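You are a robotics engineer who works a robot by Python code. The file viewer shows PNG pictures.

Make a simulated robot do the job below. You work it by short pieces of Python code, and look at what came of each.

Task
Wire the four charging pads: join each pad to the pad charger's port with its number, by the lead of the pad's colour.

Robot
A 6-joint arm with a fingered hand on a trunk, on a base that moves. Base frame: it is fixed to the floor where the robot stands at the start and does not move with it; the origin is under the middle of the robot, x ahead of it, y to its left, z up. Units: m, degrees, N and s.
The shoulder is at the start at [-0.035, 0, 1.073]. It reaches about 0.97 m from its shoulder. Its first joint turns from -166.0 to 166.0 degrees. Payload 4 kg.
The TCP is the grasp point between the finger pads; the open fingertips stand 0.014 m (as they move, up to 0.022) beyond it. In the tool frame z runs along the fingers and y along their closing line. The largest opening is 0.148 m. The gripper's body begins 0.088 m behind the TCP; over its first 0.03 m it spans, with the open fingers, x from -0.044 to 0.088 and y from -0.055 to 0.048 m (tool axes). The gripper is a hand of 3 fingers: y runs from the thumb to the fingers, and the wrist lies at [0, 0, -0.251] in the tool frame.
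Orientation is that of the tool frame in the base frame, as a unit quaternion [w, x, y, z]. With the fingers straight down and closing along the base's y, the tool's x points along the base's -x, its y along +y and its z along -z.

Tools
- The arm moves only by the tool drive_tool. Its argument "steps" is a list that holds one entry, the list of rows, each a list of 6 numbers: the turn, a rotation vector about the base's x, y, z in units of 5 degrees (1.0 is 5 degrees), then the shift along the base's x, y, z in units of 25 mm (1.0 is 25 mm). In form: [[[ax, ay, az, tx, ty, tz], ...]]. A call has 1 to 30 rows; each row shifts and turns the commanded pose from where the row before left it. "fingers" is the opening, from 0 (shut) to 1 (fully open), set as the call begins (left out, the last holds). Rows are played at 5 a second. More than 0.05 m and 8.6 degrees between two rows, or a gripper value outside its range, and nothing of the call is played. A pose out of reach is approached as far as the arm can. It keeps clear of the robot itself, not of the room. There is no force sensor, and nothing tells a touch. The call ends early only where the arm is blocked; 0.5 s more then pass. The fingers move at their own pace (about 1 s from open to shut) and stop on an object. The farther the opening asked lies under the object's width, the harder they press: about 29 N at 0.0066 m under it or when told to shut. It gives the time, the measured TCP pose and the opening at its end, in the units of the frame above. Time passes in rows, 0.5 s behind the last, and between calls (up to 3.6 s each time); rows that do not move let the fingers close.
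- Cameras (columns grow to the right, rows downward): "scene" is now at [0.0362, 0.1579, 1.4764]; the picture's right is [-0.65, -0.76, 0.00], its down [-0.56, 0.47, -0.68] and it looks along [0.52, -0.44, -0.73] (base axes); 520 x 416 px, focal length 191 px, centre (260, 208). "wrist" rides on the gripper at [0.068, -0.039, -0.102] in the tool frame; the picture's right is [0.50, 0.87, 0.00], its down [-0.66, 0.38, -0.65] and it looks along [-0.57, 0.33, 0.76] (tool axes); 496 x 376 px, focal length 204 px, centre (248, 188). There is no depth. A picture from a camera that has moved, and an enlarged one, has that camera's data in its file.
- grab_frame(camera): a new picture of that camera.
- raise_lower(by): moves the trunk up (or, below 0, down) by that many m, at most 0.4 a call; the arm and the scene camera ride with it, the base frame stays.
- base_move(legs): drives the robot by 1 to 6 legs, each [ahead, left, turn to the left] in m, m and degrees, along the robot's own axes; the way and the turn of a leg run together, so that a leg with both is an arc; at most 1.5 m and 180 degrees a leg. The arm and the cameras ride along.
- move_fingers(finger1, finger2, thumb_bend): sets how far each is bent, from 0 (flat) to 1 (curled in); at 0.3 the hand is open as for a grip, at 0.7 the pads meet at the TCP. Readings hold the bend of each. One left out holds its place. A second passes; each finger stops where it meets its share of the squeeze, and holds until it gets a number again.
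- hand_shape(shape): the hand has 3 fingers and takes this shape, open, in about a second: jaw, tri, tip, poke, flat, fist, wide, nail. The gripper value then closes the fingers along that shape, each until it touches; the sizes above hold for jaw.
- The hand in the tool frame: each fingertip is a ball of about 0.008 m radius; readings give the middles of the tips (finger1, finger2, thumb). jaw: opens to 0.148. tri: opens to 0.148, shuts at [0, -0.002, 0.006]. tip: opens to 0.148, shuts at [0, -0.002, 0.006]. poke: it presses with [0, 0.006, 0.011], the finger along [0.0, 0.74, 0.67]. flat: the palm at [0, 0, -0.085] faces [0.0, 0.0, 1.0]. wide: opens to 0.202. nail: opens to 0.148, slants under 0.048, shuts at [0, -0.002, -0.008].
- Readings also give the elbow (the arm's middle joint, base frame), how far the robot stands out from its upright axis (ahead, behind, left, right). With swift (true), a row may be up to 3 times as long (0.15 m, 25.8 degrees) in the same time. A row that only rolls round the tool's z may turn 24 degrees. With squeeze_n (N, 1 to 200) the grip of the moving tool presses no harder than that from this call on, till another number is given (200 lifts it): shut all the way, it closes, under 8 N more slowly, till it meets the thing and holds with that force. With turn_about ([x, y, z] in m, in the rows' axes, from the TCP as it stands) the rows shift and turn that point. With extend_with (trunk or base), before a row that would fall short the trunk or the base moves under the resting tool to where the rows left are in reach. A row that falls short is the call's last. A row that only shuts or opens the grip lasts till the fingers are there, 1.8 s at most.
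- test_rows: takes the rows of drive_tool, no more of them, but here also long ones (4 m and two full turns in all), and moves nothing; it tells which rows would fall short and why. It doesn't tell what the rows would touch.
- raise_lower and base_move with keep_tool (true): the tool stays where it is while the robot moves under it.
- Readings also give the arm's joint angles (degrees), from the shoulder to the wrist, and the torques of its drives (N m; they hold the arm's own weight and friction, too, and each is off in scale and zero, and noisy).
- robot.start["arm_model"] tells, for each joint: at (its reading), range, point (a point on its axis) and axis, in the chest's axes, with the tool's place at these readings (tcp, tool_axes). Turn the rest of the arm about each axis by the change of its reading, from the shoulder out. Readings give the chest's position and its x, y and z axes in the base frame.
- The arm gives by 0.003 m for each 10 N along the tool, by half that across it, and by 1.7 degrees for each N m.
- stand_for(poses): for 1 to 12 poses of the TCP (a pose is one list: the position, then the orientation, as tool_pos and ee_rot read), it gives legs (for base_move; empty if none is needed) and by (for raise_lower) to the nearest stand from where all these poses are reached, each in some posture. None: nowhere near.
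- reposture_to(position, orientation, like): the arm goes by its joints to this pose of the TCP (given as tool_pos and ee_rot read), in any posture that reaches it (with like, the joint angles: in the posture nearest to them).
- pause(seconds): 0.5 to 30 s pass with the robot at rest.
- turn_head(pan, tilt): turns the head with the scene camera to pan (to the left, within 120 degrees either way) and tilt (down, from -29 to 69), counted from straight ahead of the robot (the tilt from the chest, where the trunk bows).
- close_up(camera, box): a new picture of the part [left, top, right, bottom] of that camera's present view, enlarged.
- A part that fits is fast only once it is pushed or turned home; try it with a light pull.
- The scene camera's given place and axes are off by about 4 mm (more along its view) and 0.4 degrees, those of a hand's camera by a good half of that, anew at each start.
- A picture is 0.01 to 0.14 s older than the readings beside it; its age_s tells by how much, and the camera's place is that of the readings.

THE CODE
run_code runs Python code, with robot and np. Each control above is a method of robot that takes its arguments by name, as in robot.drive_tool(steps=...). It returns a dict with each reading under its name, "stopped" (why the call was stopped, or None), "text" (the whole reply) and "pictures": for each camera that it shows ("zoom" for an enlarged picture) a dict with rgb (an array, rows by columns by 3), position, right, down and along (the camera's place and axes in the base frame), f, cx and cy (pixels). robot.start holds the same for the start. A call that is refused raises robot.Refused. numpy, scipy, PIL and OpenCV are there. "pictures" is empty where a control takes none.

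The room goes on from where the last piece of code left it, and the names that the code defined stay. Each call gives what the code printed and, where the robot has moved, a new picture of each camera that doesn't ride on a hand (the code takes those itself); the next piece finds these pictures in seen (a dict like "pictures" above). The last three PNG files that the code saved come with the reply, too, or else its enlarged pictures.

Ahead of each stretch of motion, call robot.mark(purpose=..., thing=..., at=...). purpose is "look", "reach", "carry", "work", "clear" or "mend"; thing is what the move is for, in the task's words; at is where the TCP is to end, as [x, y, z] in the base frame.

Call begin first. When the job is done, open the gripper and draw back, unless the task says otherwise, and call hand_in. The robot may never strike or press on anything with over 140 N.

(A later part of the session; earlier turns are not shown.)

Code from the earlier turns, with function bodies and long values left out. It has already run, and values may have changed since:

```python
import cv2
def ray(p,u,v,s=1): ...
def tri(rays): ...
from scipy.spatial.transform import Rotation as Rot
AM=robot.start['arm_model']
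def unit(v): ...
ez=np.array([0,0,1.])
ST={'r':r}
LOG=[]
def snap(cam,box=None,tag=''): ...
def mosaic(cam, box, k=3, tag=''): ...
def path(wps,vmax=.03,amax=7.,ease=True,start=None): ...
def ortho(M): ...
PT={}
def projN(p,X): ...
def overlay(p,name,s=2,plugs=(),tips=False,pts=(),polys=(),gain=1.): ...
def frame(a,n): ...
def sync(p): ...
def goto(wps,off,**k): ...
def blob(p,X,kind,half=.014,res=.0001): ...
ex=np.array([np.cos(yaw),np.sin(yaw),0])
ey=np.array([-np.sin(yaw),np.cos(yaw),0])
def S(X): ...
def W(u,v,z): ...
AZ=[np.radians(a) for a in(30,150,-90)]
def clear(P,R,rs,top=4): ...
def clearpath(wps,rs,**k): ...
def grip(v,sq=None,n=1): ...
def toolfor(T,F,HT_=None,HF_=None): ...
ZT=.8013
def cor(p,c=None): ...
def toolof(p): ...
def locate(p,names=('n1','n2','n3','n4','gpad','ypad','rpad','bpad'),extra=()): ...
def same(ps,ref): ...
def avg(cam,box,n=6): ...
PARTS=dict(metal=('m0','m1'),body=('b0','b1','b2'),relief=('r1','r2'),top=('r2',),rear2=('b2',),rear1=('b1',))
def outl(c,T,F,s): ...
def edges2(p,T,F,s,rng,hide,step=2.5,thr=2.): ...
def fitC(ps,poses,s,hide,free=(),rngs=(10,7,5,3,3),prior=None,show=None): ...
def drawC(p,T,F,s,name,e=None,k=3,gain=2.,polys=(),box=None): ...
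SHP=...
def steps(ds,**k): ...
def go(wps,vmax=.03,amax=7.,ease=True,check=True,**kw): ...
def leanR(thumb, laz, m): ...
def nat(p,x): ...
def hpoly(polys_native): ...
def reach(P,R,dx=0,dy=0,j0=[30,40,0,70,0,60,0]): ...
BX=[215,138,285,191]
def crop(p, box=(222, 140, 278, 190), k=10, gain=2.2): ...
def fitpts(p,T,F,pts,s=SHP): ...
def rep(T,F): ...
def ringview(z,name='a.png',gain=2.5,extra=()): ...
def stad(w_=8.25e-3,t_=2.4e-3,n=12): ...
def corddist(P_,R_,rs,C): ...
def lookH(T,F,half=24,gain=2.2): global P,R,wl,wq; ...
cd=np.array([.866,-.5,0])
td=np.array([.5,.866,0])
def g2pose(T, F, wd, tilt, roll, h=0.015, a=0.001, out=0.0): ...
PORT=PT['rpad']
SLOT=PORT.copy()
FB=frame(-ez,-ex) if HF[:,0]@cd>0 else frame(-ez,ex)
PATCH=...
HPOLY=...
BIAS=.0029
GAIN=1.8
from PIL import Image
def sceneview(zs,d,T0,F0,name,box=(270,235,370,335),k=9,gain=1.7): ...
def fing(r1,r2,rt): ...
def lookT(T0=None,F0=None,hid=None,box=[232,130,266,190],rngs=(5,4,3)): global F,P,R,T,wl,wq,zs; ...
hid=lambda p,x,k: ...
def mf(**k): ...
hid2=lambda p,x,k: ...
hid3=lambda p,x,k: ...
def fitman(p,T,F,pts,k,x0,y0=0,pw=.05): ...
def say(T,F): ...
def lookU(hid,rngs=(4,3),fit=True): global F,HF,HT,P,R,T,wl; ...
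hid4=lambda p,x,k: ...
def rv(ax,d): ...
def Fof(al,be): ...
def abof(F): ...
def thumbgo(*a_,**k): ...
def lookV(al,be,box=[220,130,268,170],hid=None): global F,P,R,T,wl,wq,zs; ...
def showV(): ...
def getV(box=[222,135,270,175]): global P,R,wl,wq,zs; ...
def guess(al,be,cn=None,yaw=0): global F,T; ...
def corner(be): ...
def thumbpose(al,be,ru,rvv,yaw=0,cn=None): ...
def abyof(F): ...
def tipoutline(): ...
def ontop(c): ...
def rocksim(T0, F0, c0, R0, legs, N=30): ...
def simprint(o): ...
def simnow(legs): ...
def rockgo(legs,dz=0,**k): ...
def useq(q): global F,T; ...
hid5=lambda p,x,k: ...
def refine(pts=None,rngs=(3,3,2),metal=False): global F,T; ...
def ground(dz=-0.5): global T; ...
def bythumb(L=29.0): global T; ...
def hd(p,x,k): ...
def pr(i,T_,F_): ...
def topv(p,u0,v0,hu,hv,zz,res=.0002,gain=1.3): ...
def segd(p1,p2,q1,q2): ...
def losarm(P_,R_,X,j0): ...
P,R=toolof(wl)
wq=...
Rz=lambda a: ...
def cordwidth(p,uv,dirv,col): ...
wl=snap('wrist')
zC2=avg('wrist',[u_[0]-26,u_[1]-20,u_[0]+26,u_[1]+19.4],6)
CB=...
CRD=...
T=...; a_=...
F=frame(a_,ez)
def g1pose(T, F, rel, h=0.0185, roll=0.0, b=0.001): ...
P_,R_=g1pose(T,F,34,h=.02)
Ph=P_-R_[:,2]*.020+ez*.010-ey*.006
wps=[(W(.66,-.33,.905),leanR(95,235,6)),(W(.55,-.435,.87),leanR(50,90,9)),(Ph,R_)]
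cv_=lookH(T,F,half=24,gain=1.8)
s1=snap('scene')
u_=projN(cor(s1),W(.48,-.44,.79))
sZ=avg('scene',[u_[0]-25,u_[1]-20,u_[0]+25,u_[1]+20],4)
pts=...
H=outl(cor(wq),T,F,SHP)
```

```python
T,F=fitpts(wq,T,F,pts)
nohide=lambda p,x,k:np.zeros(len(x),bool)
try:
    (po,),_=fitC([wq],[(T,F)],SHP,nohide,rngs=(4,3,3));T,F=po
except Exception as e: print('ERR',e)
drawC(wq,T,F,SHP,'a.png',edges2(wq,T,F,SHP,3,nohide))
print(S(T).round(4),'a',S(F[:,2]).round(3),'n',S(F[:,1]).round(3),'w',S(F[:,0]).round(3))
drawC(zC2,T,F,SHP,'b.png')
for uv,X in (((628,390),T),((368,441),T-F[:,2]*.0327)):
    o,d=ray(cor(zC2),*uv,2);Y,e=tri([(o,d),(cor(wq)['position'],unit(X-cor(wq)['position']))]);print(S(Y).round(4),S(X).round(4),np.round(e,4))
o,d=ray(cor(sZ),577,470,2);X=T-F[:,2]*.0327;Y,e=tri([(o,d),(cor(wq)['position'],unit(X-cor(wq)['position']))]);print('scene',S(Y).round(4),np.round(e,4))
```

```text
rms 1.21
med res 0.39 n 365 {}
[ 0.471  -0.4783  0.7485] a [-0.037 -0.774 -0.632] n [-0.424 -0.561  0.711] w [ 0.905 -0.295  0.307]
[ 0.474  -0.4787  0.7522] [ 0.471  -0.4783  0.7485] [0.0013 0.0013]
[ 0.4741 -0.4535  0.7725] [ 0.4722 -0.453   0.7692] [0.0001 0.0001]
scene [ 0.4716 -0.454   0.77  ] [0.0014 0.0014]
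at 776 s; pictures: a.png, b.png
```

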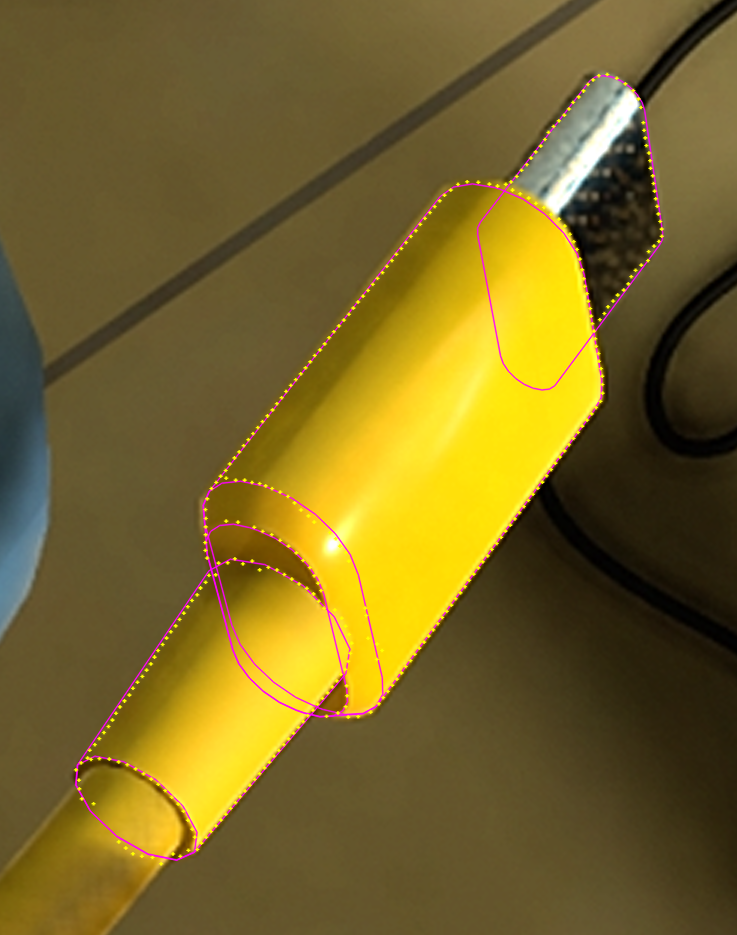

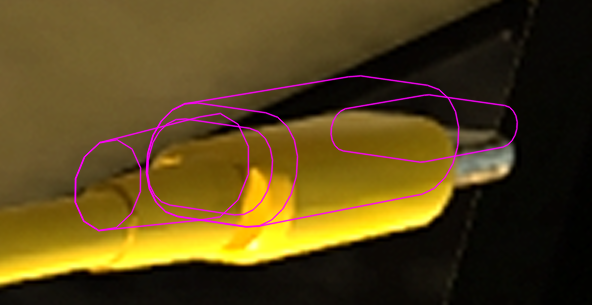

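```python
los=unit(T-cor(wq)['position']);Tg=T-los*.001;Fg=F.copy();wd=-F[:,0]*np.sign(F[:,0]@ex)
jn=ST['r']['joint angles']
def tipsin(P_,R_,r_,T,F): return [ (F.T@(P_+R_@np.array([np.cos(a)*r_,np.sin(a)*r_,.006])-T)*1000).round(1).tolist() for a in AZ]
for tl in (22,26,30,34):
    for rl in (0,):
        P_,R_=g2pose(Tg,Fg,wd,tl,rl,h=.016,a=.003)
        print(tl,rl,S(P_).round(4),'lean',np.degrees(np.arccos(-R_[2,2])).round(),'laz',np.degrees(np.arctan2(-R_[:,2]@ey,-R_[:,2]@ex)).round(),'th',np.degrees(np.arctan2(-(R_[:,1]@ey),-(R_[:,1]@ex))).round(),clear(P_,R_,[.019]*3,3),reach(P_,R_,j0=jn))
        print('   ',tipsin(P_,R_,.019,Tg,Fg),tipsin(P_,R_,.0145,Tg,Fg))
print(AM['range'])
```

```text
22 0 [ 0.4686 -0.4622  0.7633] lean 31.0 laz 104.0 th 35.0 [(np.float64(-3.9), 'mj2', 'shelf'), (np.float64(0.5), 'pl2', 'shelf'), (np.float64(7.3), 'pl1', 'shelf')] ([47.0, 40.0, 0.0, 112.0, -69.0, 11.0, 172.0], np.float64(0.139))
    [[6.5, 15.1, -9.4], [-22.0, -0.2, -15.5], [6.5, -15.4, -21.7]] [[4.2, 11.5, -10.8], [-17.5, -0.2, -15.5], [4.3, -11.8, -20.2]]
26 0 [ 0.4685 -0.4625  0.7634] lean 28.0 laz 109.0 th 36.0 [(np.float64(-2.3), 'mj2', 'shelf'), (np.float64(5.0), 'pl2', 'shelf'), (np.float64(10.5), 'l2', 'shelf')] ([49.0, 39.0, 0.0, 113.0, -71.0, 6.0, 172.0], np.float64(0.1))
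    [[6.5, 14.6, -8.3], [-22.0, -0.2, -15.6], [6.5, -15.0, -22.8]] [[4.2, 11.1, -10.0], [-17.5, -0.2, -15.6], [4.3, -11.5, -21.1]]
30 0 [ 0.4683 -0.4628  0.7636] lean 25.0 laz 115.0 th 38.0 [(np.float64(-0.5), 'mj2', 'shelf'), (np.float64(9.6), 'pl2', 'shelf'), (np.float64(11.6), 'l2', 'shelf')] ([50.0, 39.0, 0.0, 117.0, 29.0, -6.0, 71.0], np.float64(0.0))
    [[6.5, 14.0, -7.3], [-22.0, -0.3, -15.6], [6.5, -14.5, -23.8]] [[4.2, 10.6, -9.3], [-17.5, -0.3, -15.6], [4.3, -11.1, -21.8]]
34 0 [ 0.4682 -0.4632  0.7637] lean 23.0 laz 122.0 th 39.0 [(np.float64(1.6), 'mj2', 'shelf'), (np.float64(12.9), 'l2', 'shelf'), (np.float64(14.3), 'pl2', 'shelf')] ([52.0, 39.0, 0.0, 116.0, -32.0, -3.0, 130.0], np.float64(0.0))
    [[6.5, 13.4, -6.4], [-22.0, -0.3, -15.6], [6.5, -13.9, -24.8]] [[4.2, 10.1, -8.6], [-17.5, -0.3, -15.6], [4.3, -10.7, -22.6]]
[[-164.0, 164.0], [-84.0, 118.0], [0.0, 0.0], [2.0, 147.0], [-164.0, 164.0], [-115.0, 115.0], [-172.0, 172.0]]
at 776 s; pictures: none, as the robot has not moved
```

```python
wv=-wd
for laz,m in ((90,17),(90,20),(80,20),(100,18)):
    R_=leanR(37,laz,m);M_=Tg-Fg[:,2]*.0156+wv*.002;P_=M_-R_@(cd*.007+np.array([0,0,.006]))
    print(laz,m,S(P_).round(4),clear(P_,R_,[.019]*3,2),reach(P_,R_,j0=jn),'\n   ',tipsin(P_,R_,.019,Tg,Fg),tipsin(P_,R_,.014,Tg,Fg))
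```

```text
90 17 [ 0.4674 -0.4624  0.7648] [(np.float64(4.9), 'mj2', 'shelf'), (np.float64(14.8), 'pl2', 'shelf')] ([49.0, 41.0, 0.0, 107.0, -21.0, 16.0, 123.0], np.float64(0.0)) 
    [[4.3, 13.8, -6.5], [-23.4, 2.6, -20.4], [4.6, -14.2, -23.8]] [[1.9, 10.3, -9.2], [-18.5, 2.1, -19.4], [2.1, -10.3, -22.0]]
90 20 [ 0.4674 -0.4621  0.7646] [(np.float64(2.9), 'mj2', 'shelf'), (np.float64(10.9), 'pl2', 'shelf')] ([48.0, 40.0, 0.0, 109.0, -36.0, 14.0, 138.0], np.float64(0.0)) 
    [[4.4, 14.2, -7.2], [-23.5, 2.3, -19.9], [4.5, -14.6, -23.2]] [[2.0, 10.6, -9.7], [-18.6, 1.9, -19.1], [2.0, -10.6, -21.5]]
80 20 [ 0.4677 -0.4621  0.765 ] [(np.float64(3.4), 'mj2', 'shelf'), (np.float64(10.1), 'pl2', 'shelf')] ([47.0, 41.0, 0.0, 106.0, -33.0, 19.0, 136.0], np.float64(0.0)) 
    [[4.6, 14.2, -7.3], [-23.2, 3.3, -21.0], [4.2, -14.8, -22.8]] [[2.1, 10.7, -9.9], [-18.4, 2.6, -20.0], [1.9, -10.7, -21.3]]
100 18 [ 0.4671 -0.4624  0.7644] [(np.float64(4.2), 'mj2', 'shelf'), (np.float64(14.7), 'l2', 'shelf')] ([49.0, 40.0, 0.0, 110.0, -21.0, 11.0, 123.0], np.float64(0.0)) 
    [[4.1, 13.8, -6.5], [-23.7, 1.7, -19.3], [4.8, -14.1, -24.0]] [[1.7, 10.3, -9.2], [-18.7, 1.4, -18.6], [2.3, -10.3, -22.0]]
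at 776 s; pictures: none, as the robot has not moved
```

```python
R_=leanR(37,88,18.5);M_=Tg-Fg[:,2]*.0156+wv*.002;P_=M_-R_@(cd*.007+np.array([0,0,.006]));Pg,Rg=P_.copy(),R_.copy()
off=sync(wl);print(off[0]*1000)
r=goto([(Pg+ez*.014+ex*.005-ey*.003,Rg),(Pg+ez*.003+ex*.002-ey*.001,Rg),(Pg,Rg)],off,vmax=.008)
cv_=lookH(T,F,half=26,gain=1.8);print(S(P-Pg)*1000,np.degrees(Rot.from_matrix(R@Rg.T).as_rotvec()));print([(Fg.T@(P+R@t_-Tg)*1000).round(1).tolist() for t_ in wl['tips']],clear(P,R,[.02]*3,2))
s1=snap('scene');u_=projN(cor(s1),W(.48,-.44,.79));sZ=avg('scene',[u_[0]-25,u_[1]-20,u_[0]+25,u_[1]+20],4);overlay(sZ,'c.png',2,gain=1.5)
```

```text
[-1.3111  3.5065  1.4551]
rows 5 t 776.9 pos [ 0.4023 -0.5203  0.7645] err mm [ 1.9 -3.4 -1.7] deg [-0.11 -0.07 -0.21] j [47.7, 40.5, 0.0, 107.6, -29.5, 15.8, 132.0] tq [3.0, -19.19, 0.25, -4.34, -0.1, -0.22, 0.04] bend [0.64, 0.64, 0.63] tips [[0.0163, 0.0101, 0.0063], [-0.0176, 0.0106, 0.0065], [-0.0007, -0.0205, 0.0073]]
box [207, 141, 275, 193] k 14
[-0.6974 -0.8918  0.2043] [-0.2437 -0.0836  0.0777]
[[3.6, 15.2, -6.0], [-25.3, 3.8, -19.3], [4.1, -15.6, -22.5]] [(np.float64(4.5), 'mj2', 'shelf'), (np.float64(13.0), 'pl2', 'shelf')]
at 777 s; pictures: scene, a.png, c.png
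```

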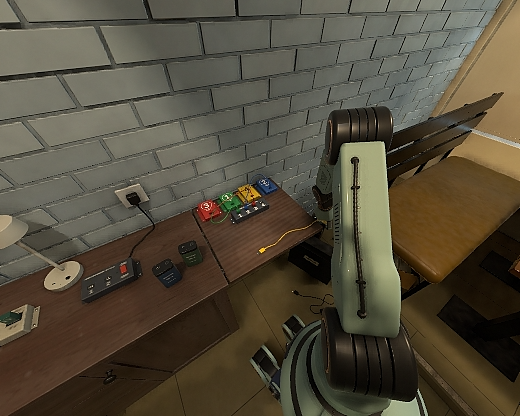

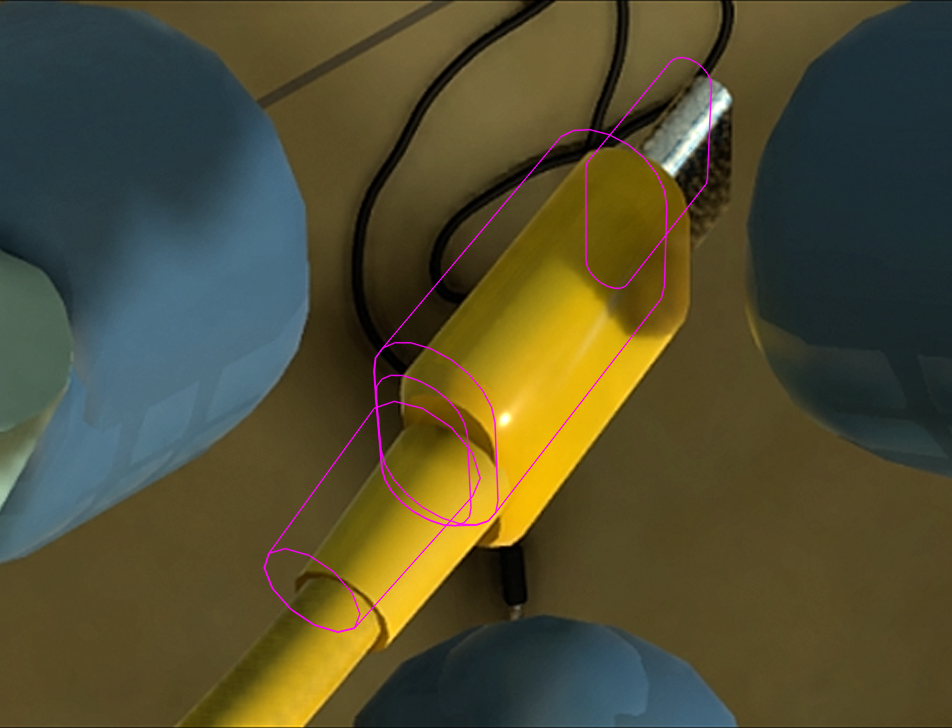

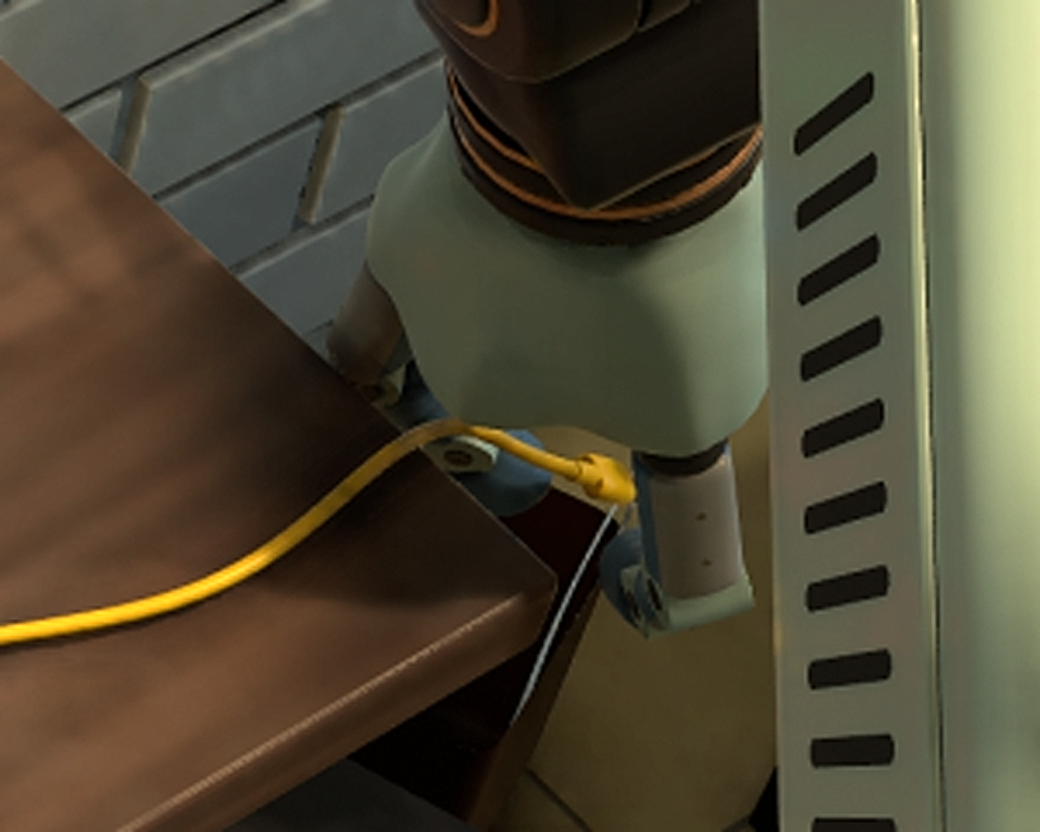

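```python
pts={'metal':cv_([(645,150),(672,115),(700,80),(715,78),(731,98),(732,150),(731,205),(712,228)]),
     'body':cv_([(404,378),(460,308),(520,237),(588,158),(612,147),(640,152),(689,230),(689,300),(680,330),(620,405),(560,482),(510,543),(490,548),(402,410)]),
     'relief':cv_([(296,588),(335,532),(375,475),(386,648),(430,598),(470,550)])}
T,F=fitpts(wq,T,F,pts)
(po,),_=fitC([wq],[(T,F)],SHP,nohide,rngs=(4,3,3));T,F=po
drawC(wq,T,F,SHP,'a.png',edges2(wq,T,F,SHP,3,nohide))
print(S(T).round(4),'a',S(F[:,2]).round(3),'n',S(F[:,1]).round(3));rep(T,F)
for r_ in (.014,.012): print(tipsin(P,R,r_,T,F))
```

```text
rms 1.16
med res 0.26 n 430 {}
[ 0.4702 -0.4787  0.7497] a [-0.04  -0.766 -0.642] n [-0.397 -0.577  0.713]
tip cam,thin,down [ 7.2   7.66 19.4 ] tilt to cam, to f1 [ 9.8 28.1] roll -1.4 tips [[4.0, 14.3, -6.3], [-24.7, 1.9, -19.3], [5.3, -16.7, -22.6]]
[[2.2, 10.4, -9.3], [-18.2, 1.3, -18.8], [2.8, -10.7, -21.2]]
[[1.2, 9.0, -10.3], [-16.2, 1.2, -18.5], [1.7, -9.1, -20.5]]
at 777 s; pictures: a.png
```

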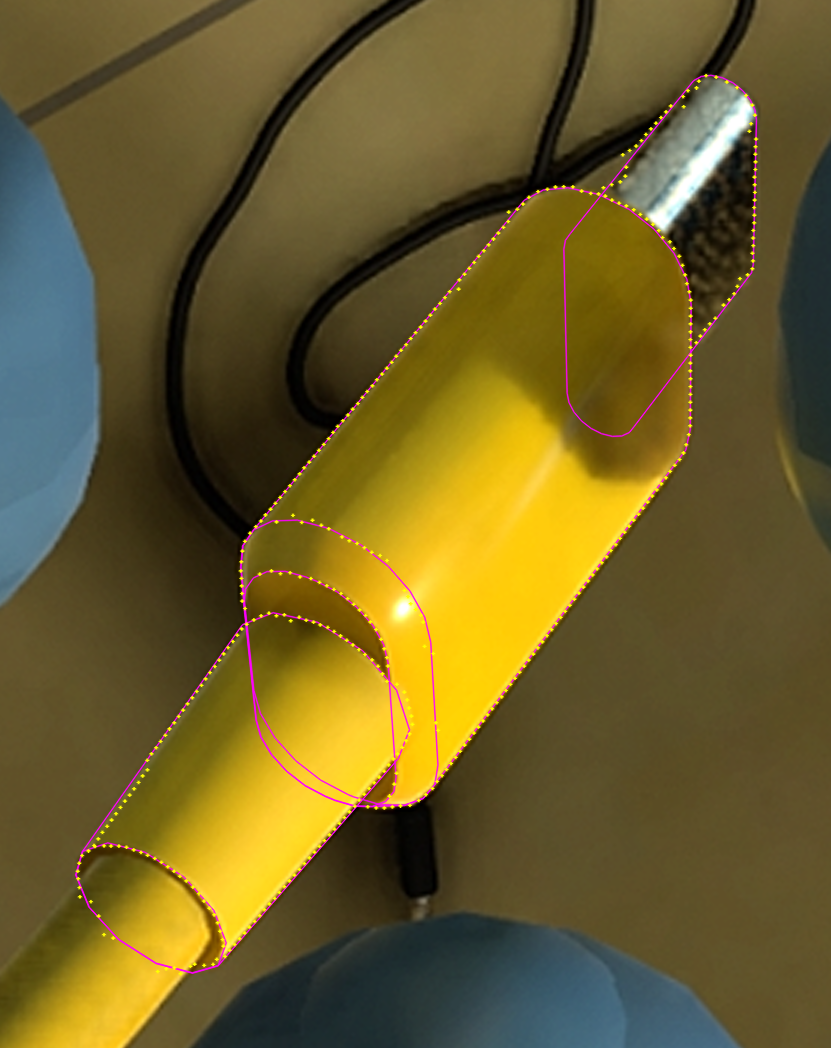

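```python
steps([F[:,2]*.0009-F[:,0]*np.sign(F[:,0]@ex)*.0013]);r=grip(0,6,7)
for i in range(3): snap('wrist');LOG.pop()
wl=mosaic('wrist',[130,20,400,200],5,'loc');wq=avg('wrist',[215,135,281,185],6);same([wq],wl);P,R=toolof(wl)
Image.fromarray(crop(wq,(215,135,281,185),15,1.8)).save('a.png');overlay(snap('wrist'),'b.png',2,gain=1.4)
s1=snap('scene');u_=projN(cor(s1),W(.48,-.44,.79));sZ=avg('scene',[u_[0]-25,u_[1]-20,u_[0]+25,u_[1]+20],4);overlay(sZ,'c.png',2,gain=1.5)
```

```text
None t 777.3 [0.4006, -0.5208, 0.763] tq [3.21, -19.16, 0.16, -4.38, -0.14, -0.24, 0.02] tips [[0.0163, 0.0101, 0.0063], [-0.0176, 0.0106, 0.0065], [-0.0007, -0.0205, 0.0073]]
None t 779.5 pos [0.4006, -0.5209, 0.763] width 0.0048 bend [0.7, 0.72, 0.68] tips [[0.0068, 0.0048, 0.005], [-0.0033, 0.0019, 0.0041], [-0.0003, -0.0108, 0.0041]] tq [3.18, -18.94, 0.18, -4.48, -0.07, -0.23, 0.05]
at 780 s; pictures: scene, a.png, b.png, c.png
```

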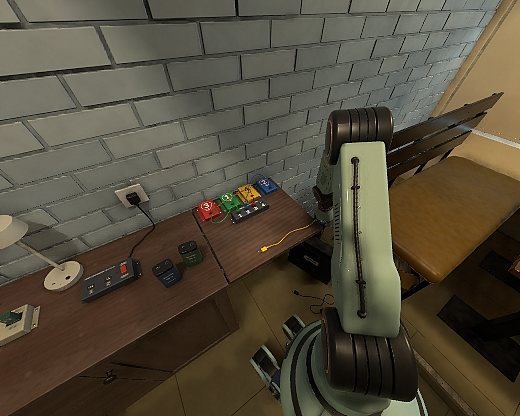

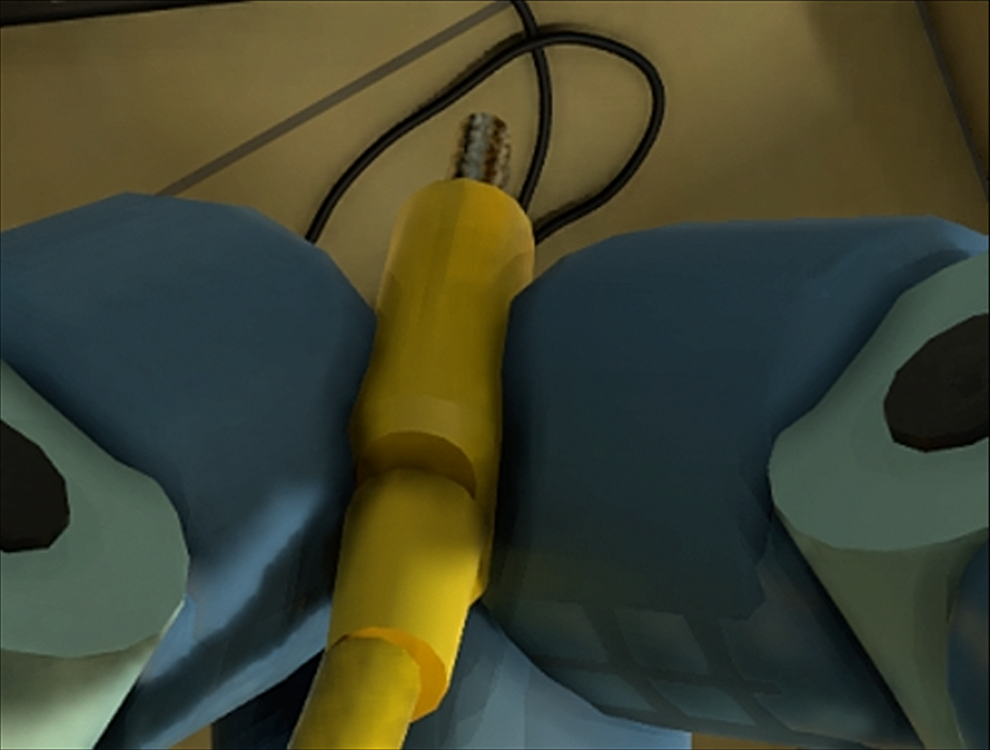

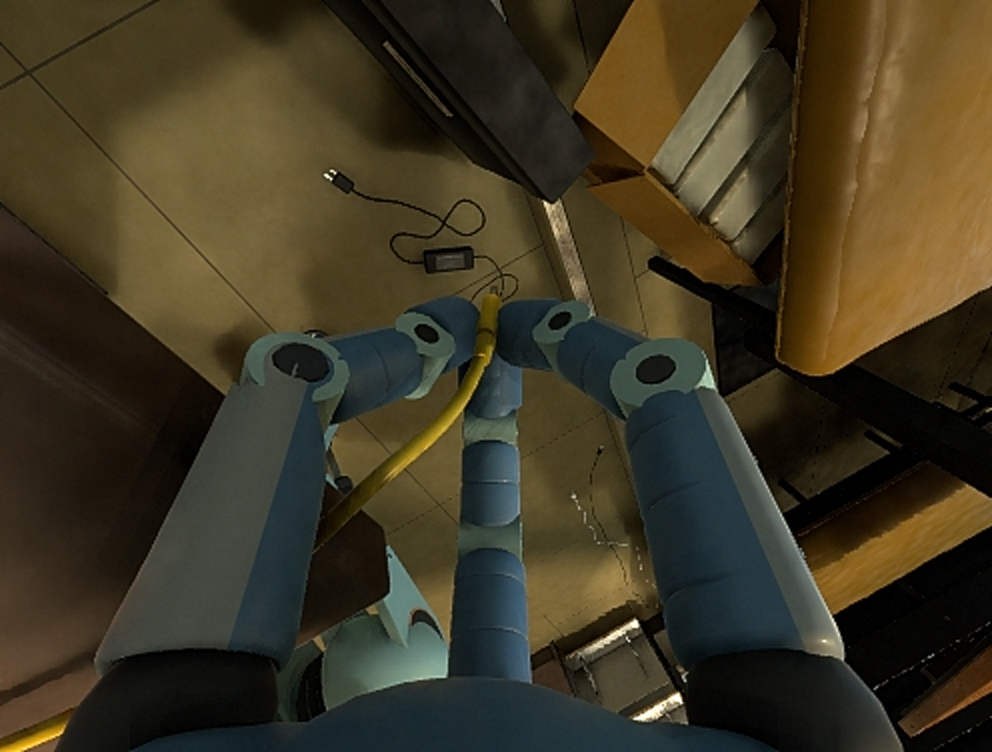

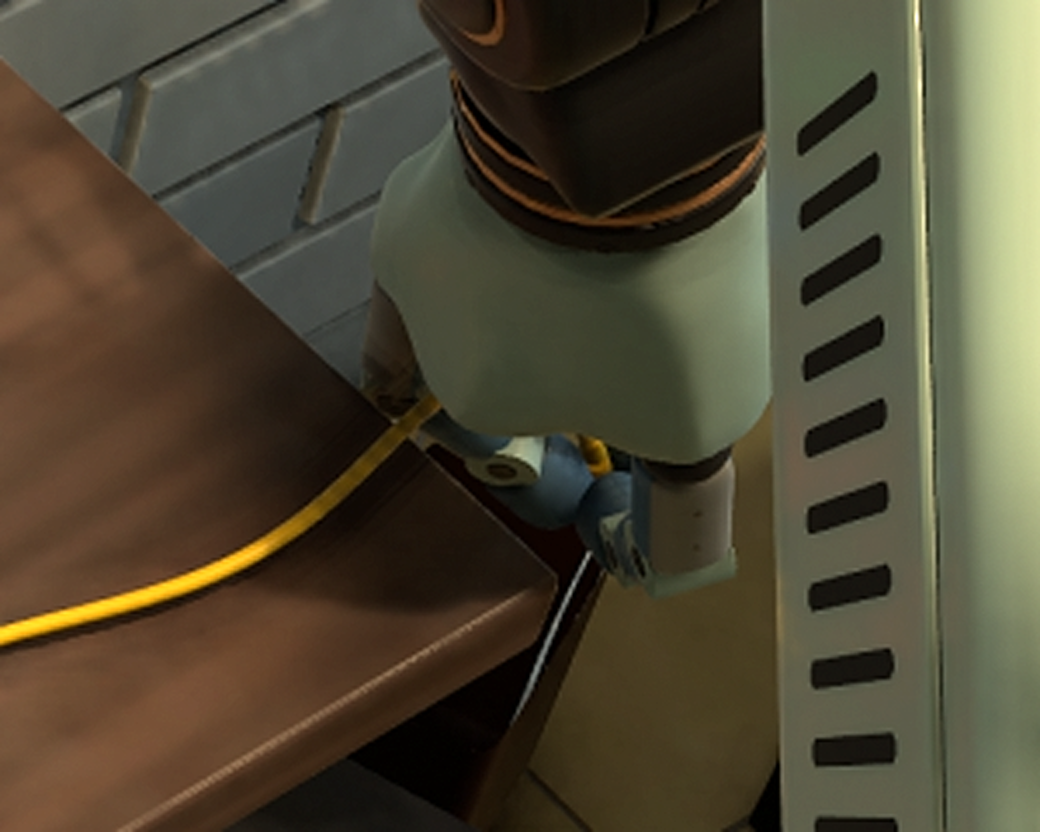

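```python
cv_=lambda L:[(215+x/15,135+y/15) for x,y in L]
pts={'metal':cv_([(451,175),(458,145),(466,120),(485,112),(506,122),(511,150),(510,180)]),
     'body':cv_([(380,290),(388,255),(397,218),(420,190),(462,178),(505,193),(532,222),(534,260)]),
     'relief':cv_([(329,650),(336,590),(345,530),(446,680),(458,640),(470,598)]),
     'top':cv_([(335,645),(370,628),(415,640),(444,680),(435,708)]),
     'rear2':cv_([(365,455),(385,437),(420,431),(455,445),(475,480)])}
print(PARTS)
Hf=np.c_[cd,td,[0,0,1]];F0=R@Hf;T0=P+R@np.array([0,0,.021])+R@cd*.004
T,F=fitpts(wq,T0,F0,pts);rep(T,F);drawC(wq,T,F,SHP,'a.png')
print(HPOLY); print(BX,PATCH,GAIN,BIAS)
```

```text
{'metal': ('m0', 'm1'), 'body': ('b0', 'b1', 'b2'), 'relief': ('r1', 'r2'), 'top': ('r2',), 'rear2': ('b2',), 'rear1': ('b1',)}
rms 0.87
tip cam,thin,down [ 7.95  0.73 22.95] tilt to cam, to f1 [3.7 6.4] roll 1.9 tips [[-3.0, 8.9, -17.3], [-10.5, 1.8, -19.5], [-1.9, -8.0, -20.0]]
[[(220.0, 151.38888888888889), (226.66666666666666, 149.16666666666666), (230.27777777777777, 140.0), (238.61111111111111, 140.0), (242.77777777777777, 152.77777777777777), (244.44444444444446, 156.66666666666666), (247.22222222222223, 164.44444444444446), (247.77777777777777, 171.38888888888889), (243.33333333333334, 173.33333333333334), (242.22222222222223, 173.33333333333334), (241.94444444444446, 178.33333333333334), (224.44444444444446, 188.88888888888889), (220.0, 188.88888888888889)], [(275.0, 148.33333333333334), (262.77777777777777, 148.5), (257.77777777777777, 150.0), (253.05555555555554, 153.5), (250.44444444444446, 158.05555555555554), (249.55555555555554, 161.38888888888889), (251.11111111111111, 164.72222222222223), (252.5, 167.22222222222223), (252.88888888888889, 171.11111111111111), (252.66666666666666, 178.33333333333334),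 (258.8888888888889, 181.66666666666666), (275.0, 184.44444444444446)]]
[215, 138, 285, 191] [('rs1', array([ 0.7408, -0.1599,  0.8054]), (0.007, 0.007)), ('rs2', array([ 0.8141, -0.1699,  0.8054]), (0.007, 0.007)), ('gs1', array([ 0.7374, -0.1836,  0.8054]), (0.007, 0.007)), ('gs2', array([ 0.8109, -0.1933,  0.8054]), (0.007, 0.007)), ('three', array([ 0.8038, -0.1278,  0.8242]), (0.012, 0.014)), ('rt', array([ 0.7722, -0.1282,  0.8242]), (0.005, 0.004))] 1.8 0.0029
at 780 s; pictures: a.png
```

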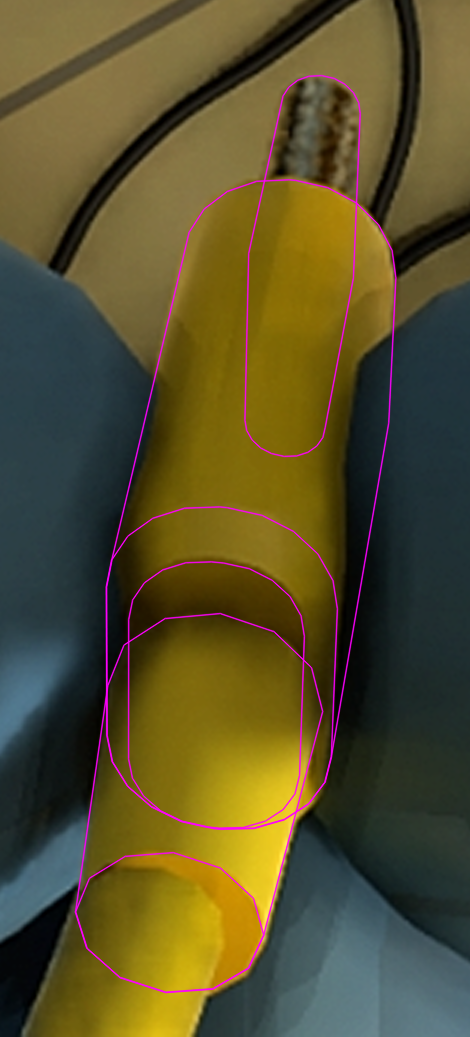

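```python
HT=R.T@(T-P);HF=R.T@F
print(S(PORT),S(SLOT)); print({k:S(v).round(4).tolist() for k,v in PT.items()})
FBy=FB if (toolfor(W(0,0,0),FB)[1]@cd)@ey>0 else FB@np.diag([-1,-1,1.])
Pf,Rf=toolfor(W(.7562,-.2332,.8242),FBy);print(S(Pf),'th',np.degrees(np.arctan2(-(Rf[:,1]@ey),-(Rf[:,1]@ex))).round(),'lean',S(-Rf[:,2]).round(3),clear(Pf,Rf,[.009]*3,3),corddist(Pf,Rf,[.009]*3,CB),corddist(Pf,Rf,[.009]*3,CRD))
wps=[(W(.473,-.468,.825),leanR(43,88,11)),(W(.55,-.485,.885),leanR(70,60,3)),(W(.65,-.475,.91),leanR(100,0,2)),(W(.69,-.37,.91),leanR(132,0,4)),(Pf+ez*.036-ex*.024-ey*.036,Rf)]
print(clearpath(wps,[.009]*3,vmax=.025));rows_,pp,rr=path(wps,.025);print(len(rows_),robot.test_rows(steps=[rows_[:30].tolist()])['text'],min(corddist(p,R_,[.009]*3,CB)[0] for p,R_ in zip(pp,rr)),min(corddist(p,R_,[.009]*3,CRD)[0] for p,R_ in zip(pp,rr)))
```

```text
[ 0.7563 -0.0175  0.8242] [ 0.7563 -0.0175  0.8242]
{'bCt': [0.5841, 0.0238, 0.8053], 'bpad': [0.7561, -0.341, 0.8242], 'bs1': [0.7542, -0.2976, 0.8054], 'bs2': [0.8293, -0.299, 0.8054], 'chs1': [0.6706, -0.0845, 0.8053], 'chs2': [0.6925, -0.0847, 0.8054], 'gCt': [0.6233, 0.0275, 0.8053], 'gpad': [0.7563, -0.1253, 0.8242], 'gs1': [0.7553, -0.0837, 0.8054], 'gs2': [0.8294, -0.0835, 0.8054], 'p1': [0.6834, -0.1193, 0.8364], 'p2': [0.6833, -0.1593, 0.8364], 'p3': [0.6834, -0.1992, 0.8364], 'p4': [0.6834, -0.2391, 0.8365], 'rCt': [0.5159, 0.021, 0.8053], 'rpad': [0.7563, -0.0175, 0.8242], 'rs1': [0.7555, -0.0598, 0.8054], 'rs2': [0.8294, -0.0599, 0.8054], 'rs3': [0.7554, 0.0245, 0.8054], 'yAt': [0.4689, 0.0188, 0.8078], 'ypad': [0.7562, -0.2332, 0.8242], 'ys1': [0.7554, -0.1914, 0.8054], 'ys2': [0.8291, -0.1916, 0.8053], 'n1': [0.664, -0.1186, 0.8364], 'n2': [0.6644, -0.1586, 0.8364], 'n3': [0.6648, -0.1984, 0.8364], 'n4': [0.6642, -0.2394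, 0.8365]}
[ 0.7583 -0.2396  0.8475] th 152.0 lean [0.109 0.068 0.992] [(np.float64(7.2), 'wrist', 'wall'), (np.float64(10.4), 'tip0', 'ypad'), (np.float64(12.1), 'tip1', 'ypad')] [(np.float64(-6.1), 'dj0'), (np.float64(2.6), 'cap0')] [(np.float64(2.8), 'mj2'), (np.float64(8.3), 'pl2')]
[(np.float64(2.6), 'mj2', 'shelf', 0), (np.float64(8.1), 'mj2', 'shelf', 1), (np.float64(31.2), 'l2', 'shelf', 2)]
20 every row is in reach
fingertips at the last pose, as now bent (base frame): [[0.7, -0.371, 0.876], [0.691, -0.378, 0.879], [0.683, -0.367, 0.877]] (np.float64(28.3), 'l0') (np.float64(43.3), 'mj2')
at 780 s; pictures: scene
```

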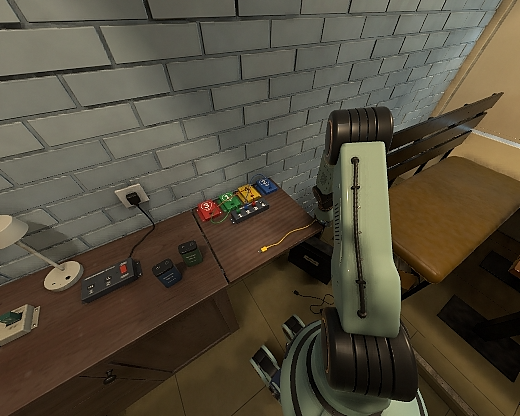

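```python
PORT=W(.7562,-.2332,.8242);SLOT=PORT.copy()
FB0=FB.copy();FB=FBy.copy();Fi=Rot.from_rotvec(-ey*np.radians(2.5)).as_matrix()@FB
Pf,Rf=toolfor(SLOT,Fi);print(S(-Rf[:,2]).round(3),clear(Pf,Rf,[.009]*3,2))
wps[-1]=(Pf+ez*.034-ex*.022-ey*.034,Rf)
robot.mark(purpose='carry',thing='yellow lead (USB-C plug) to the yellow pad',at=Pf.round(4).tolist())
r=go(wps,vmax=.025)
for i in range(3): snap('wrist');LOG.pop()
wl=mosaic('wrist',[130,20,400,200],5,'loc');overlay(wl,'a.png',1,gain=1.2,pts=[PT[k] for k in ('ypad','ys1','ys2','bs1','bs2','p4')])
overlay(snap('wrist'),'b.png',2,gain=1.3)
s1=snap('scene');u_=projN(cor(s1),W(.63,-.25,.84));z1=avg('scene',[u_[0]-60,u_[1]-48,u_[0]+60,u_[1]+48],3);overlay(z1,'c.png',2,gain=1.4)
```

```text
[0.066 0.068 0.995] [(np.float64(10.8), 'tip0', 'ypad'), (np.float64(11.9), 'tip2', 'ypad')]
rows 20 t 784.5 pos [ 0.6941 -0.371   0.879 ] err mm [ 1.8 -1.9 -2.6] deg [ 0.1  -0.16 -0.2 ] j [24.8, 50.8, 0.0, 53.0, -0.6, 69.7, 11.4] tq [1.68, -24.61, 0.2, -7.22, 0.08, -0.12, 0.01] bend [0.7, 0.72, 0.69] tips [[0.0074, 0.0066, 0.005], [-0.0033, 0.0019, 0.0041], [-0.0004, -0.0106, 0.006]]
at 785 s; pictures: scene, a.png, b.png, c.png
```

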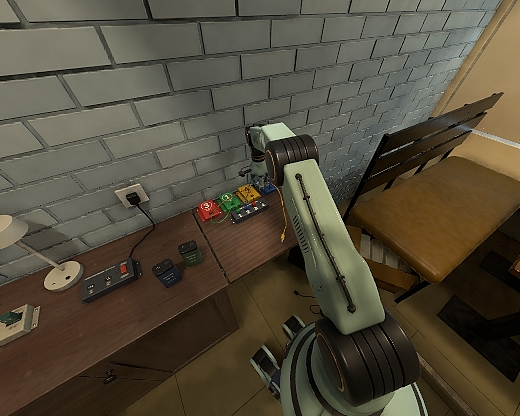

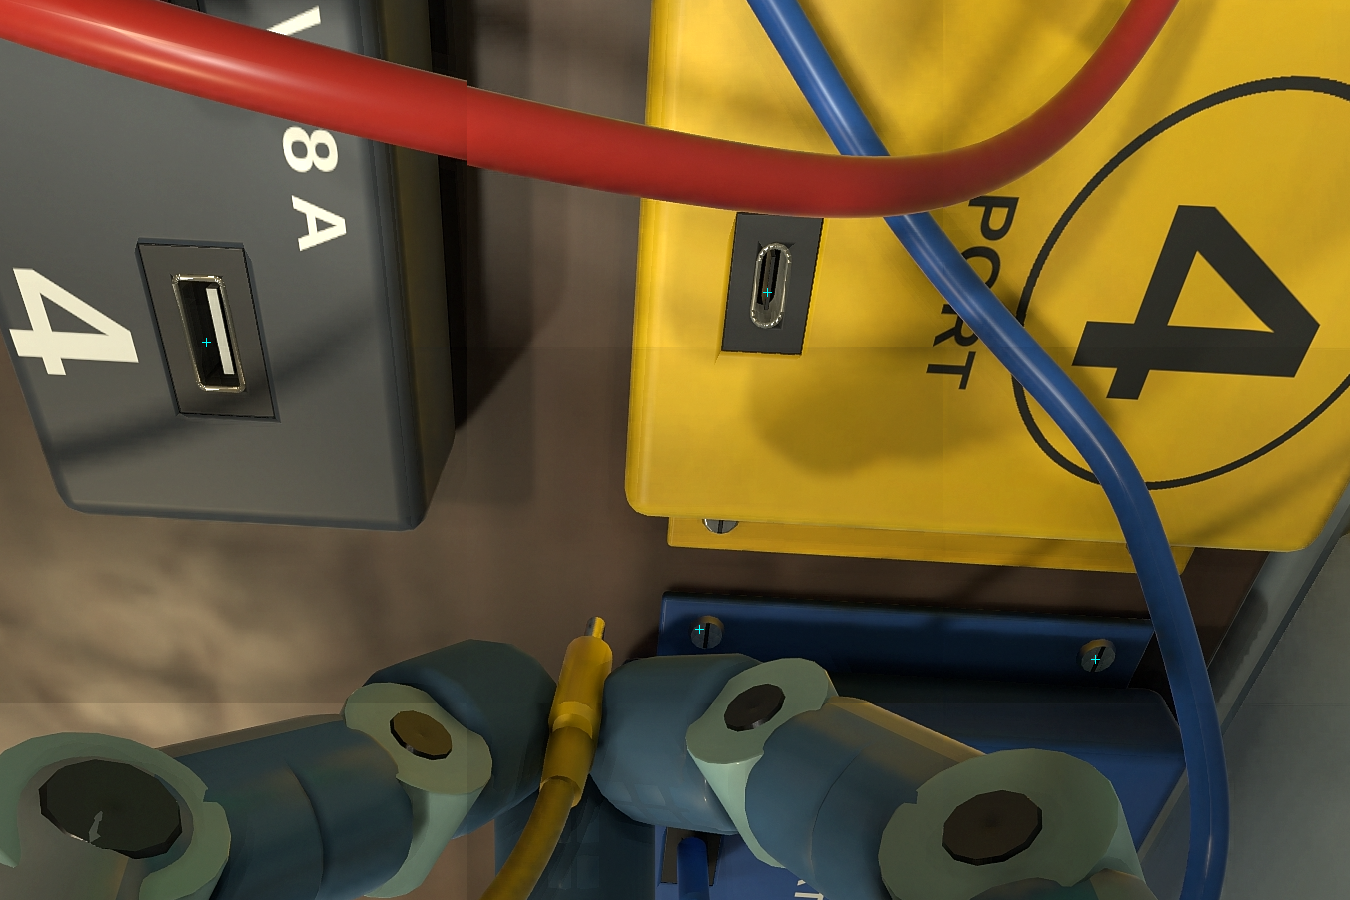

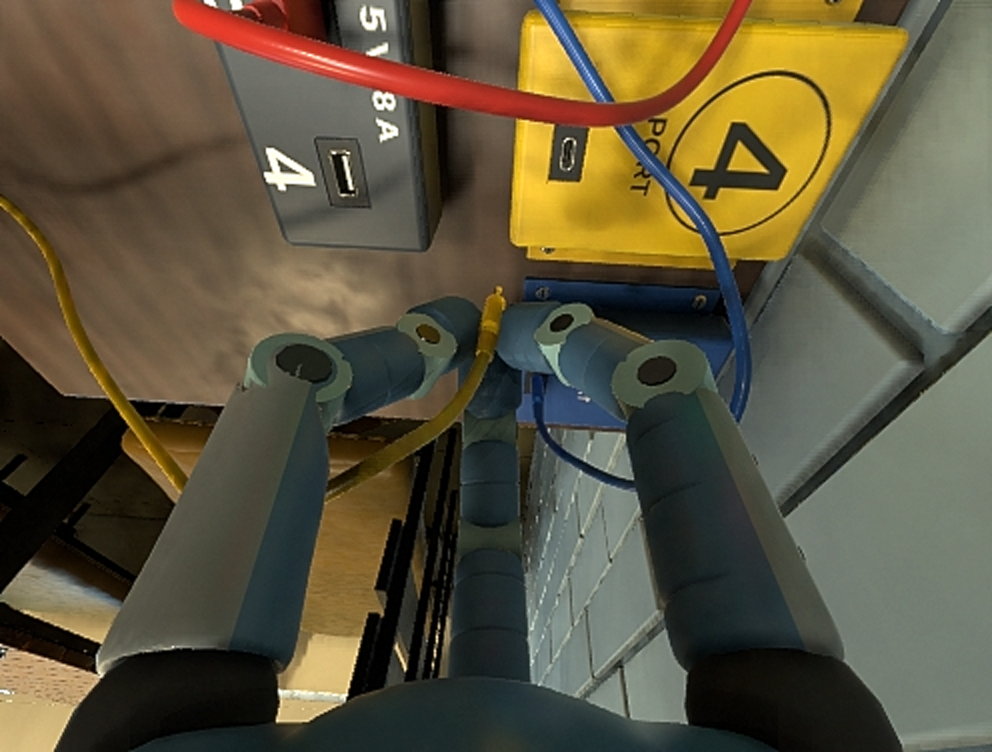

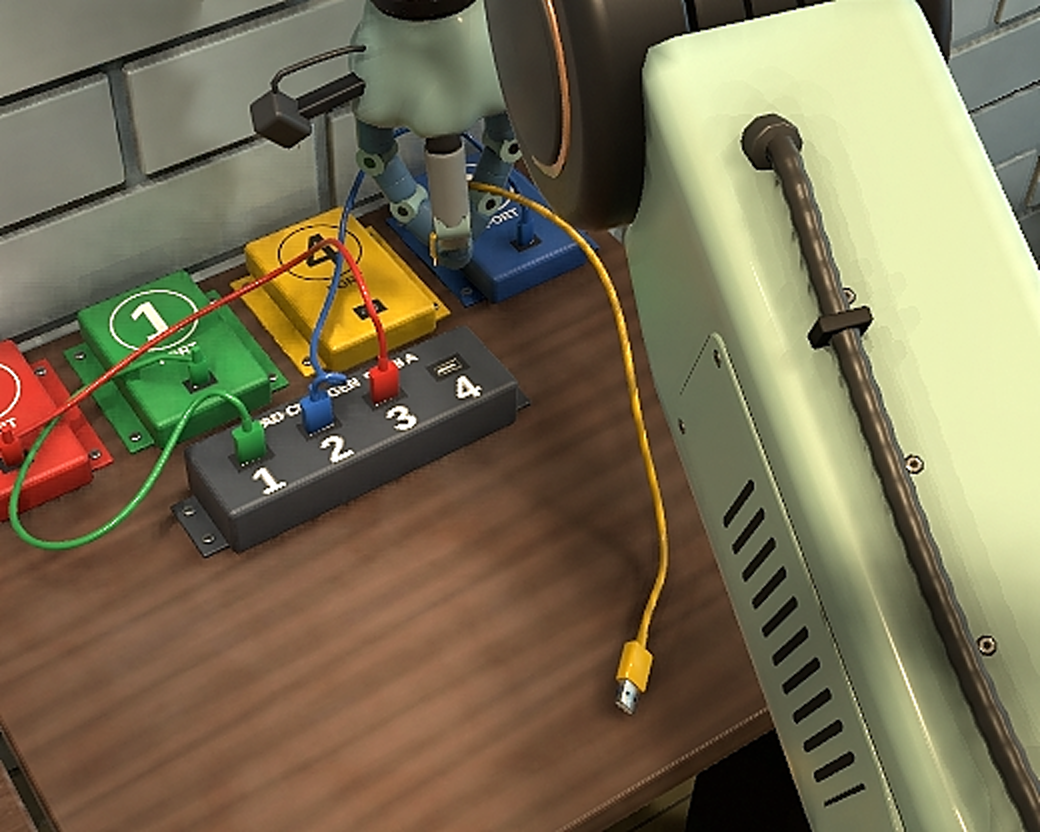

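```python
wl=mosaic('wrist',[100,0,420,200],5,'loc');wq=avg('wrist',BX,6);same([wq],wl)
locate(wl,names=('ypad','n4'));P,R=toolof(wl);T0,F0=P+R@HT,R@HF
im=crop(wq,(215,135,281,185),15,1.8).copy()
for h in outl(cor(wq),T0,F0,SHP).values(): cv2.polylines(im,[np.round(((nat(wq,h)-[215,135])*15-.5)*16).astype(np.int32)],True,(255,0,255),1,cv2.LINE_AA,4)
Image.fromarray(im).save('a.png');print(blob(wl,PORT,'dark',res=.00007),S(P))
u_=nat(wl,projN(cor(wl),PORT));z=avg('wrist',[u_[0]-22,u_[1]-17,u_[0]+22,u_[1]+16.4],8);same([z],wl)
ringview(z,'b.png',extra=[([SLOT+FB@x for x in stad(8.9e-3,3.16e-3)],(0,255,255))],gain=1.8)
```

```text
located by ['n4'] shift mm [-0.37 -0.63  0.42] [-0.01  0.01  0.  ] res [-0.  0.]
None [ 0.7357 -0.2747  0.8801]
at 785 s; pictures: a.png, b.png
```

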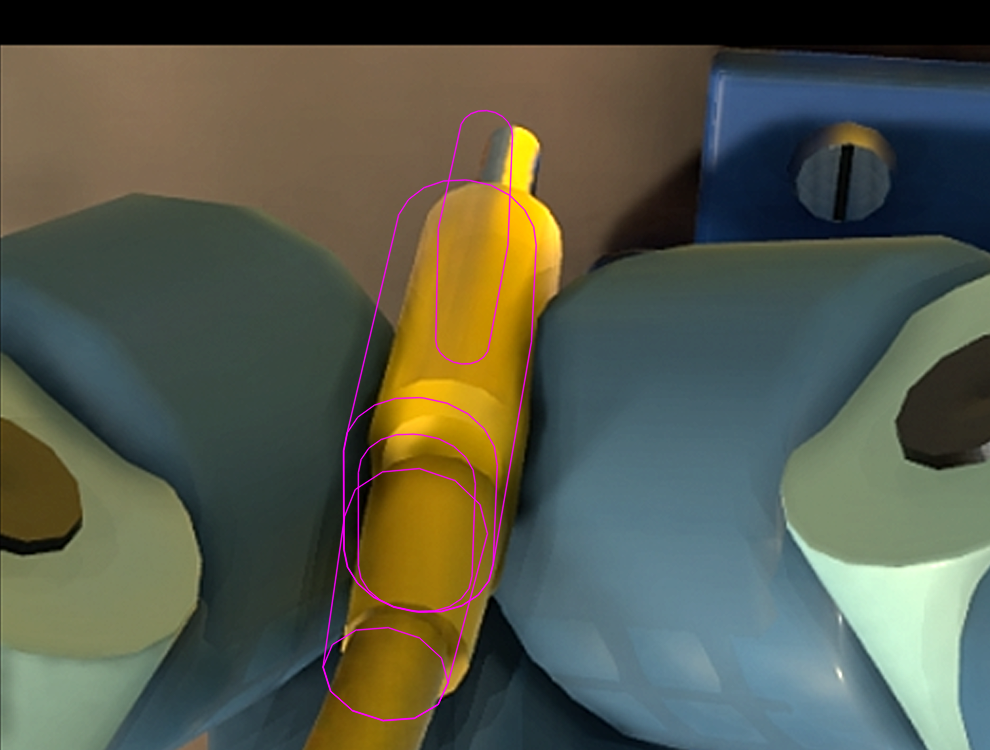

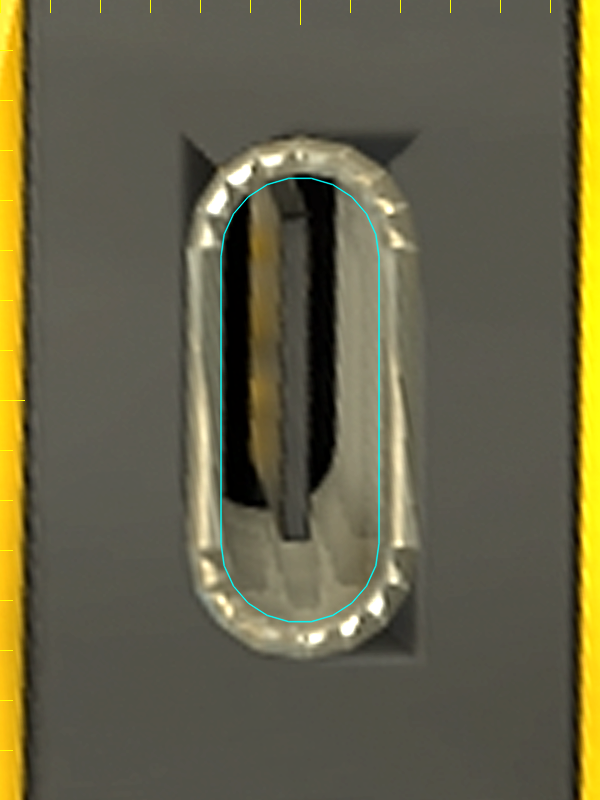

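```python
pts={'metal':cv_([(480,178),(485,155),(494,133),(512,126),(534,132),(540,160),(538,190)]),
     'body':cv_([(402,310),(412,270),(425,222),(445,195),(485,182),(530,195),(556,218),(562,255)]),
     'relief':cv_([(343,640),(352,585),(364,520),(470,668),(480,630),(492,585)]),
     'top':cv_([(346,622),(380,603),(425,607),(460,630),(470,665),(455,692)]),
     'rear2':cv_([(384,450),(395,425),(435,414),(475,428),(497,455)]),
     'rear1':cv_([(380,405),(400,385),(440,379),(480,392),(505,420)])}
T,F=fitpts(wq,T0,F0,pts);rep(T,F)
HPOLY=[cv_([(0,240),(130,192),(245,205),(330,258),(400,330),(385,390),(368,440),(368,500),(340,650),(210,750),(0,750)]),cv_([(990,260),(945,235),(700,243),(610,252),(560,290),(536,320),(528,420),(518,520),(492,595),(470,680),(480,750),(990,750)])]
hid=hpoly(HPOLY)
(po,),_=fitC([wq],[(T,F)],SHP,hid,rngs=(4,3,3));T,F=po;rep(T,F);drawC(wq,T,F,SHP,'a.png',edges2(wq,T,F,SHP,3,hid))
HT=R.T@(T-P);HF=R.T@F;print('lean',np.degrees(-S(F[:,2])[:2]).round(1),'yaw',np.degrees(Rot.from_matrix(F@FB.T).as_rotvec()[2]).round(1),S(T-SLOT)*1000)
WREF0=wl
for du in (2.5,4):
    Fi=Rot.from_rotvec(-ey*np.radians(du)).as_matrix()@FB;Pf,Rf=toolfor(SLOT,Fi);print(S(-Rf[:,2]).round(3),[c for c in clear(Pf,Rf,[.009]*3,12) if c[2]=='wall'])
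```

```text
rms 0.91
tip cam,thin,down [ 8.08  2.02 21.09] tilt to cam, to f1 [-0.4  7.2] roll 1.1 tips [[-4.9, 9.5, -15.0], [-12.0, 0.4, -17.0], [-3.4, -9.4, -16.4]]
med res 0.33 n 262 {}
tip cam,thin,down [ 8.46  1.64 20.43] tilt to cam, to f1 [-0.6  6.5] roll 7.5 tips [[-4.2, 10.1, -14.4], [-12.3, 1.8, -16.3], [-4.9, -8.8, -15.6]]
lean [-3.   4.2] yaw -5.4 [-20.4354 -34.3186  34.917 ]
[0.071 0.004 0.997] [(np.float64(18.1), 'wrist', 'wall')]
[0.045 0.004 0.999] [(np.float64(25.2), 'wrist', 'wall')]
at 785 s; pictures: a.png
```

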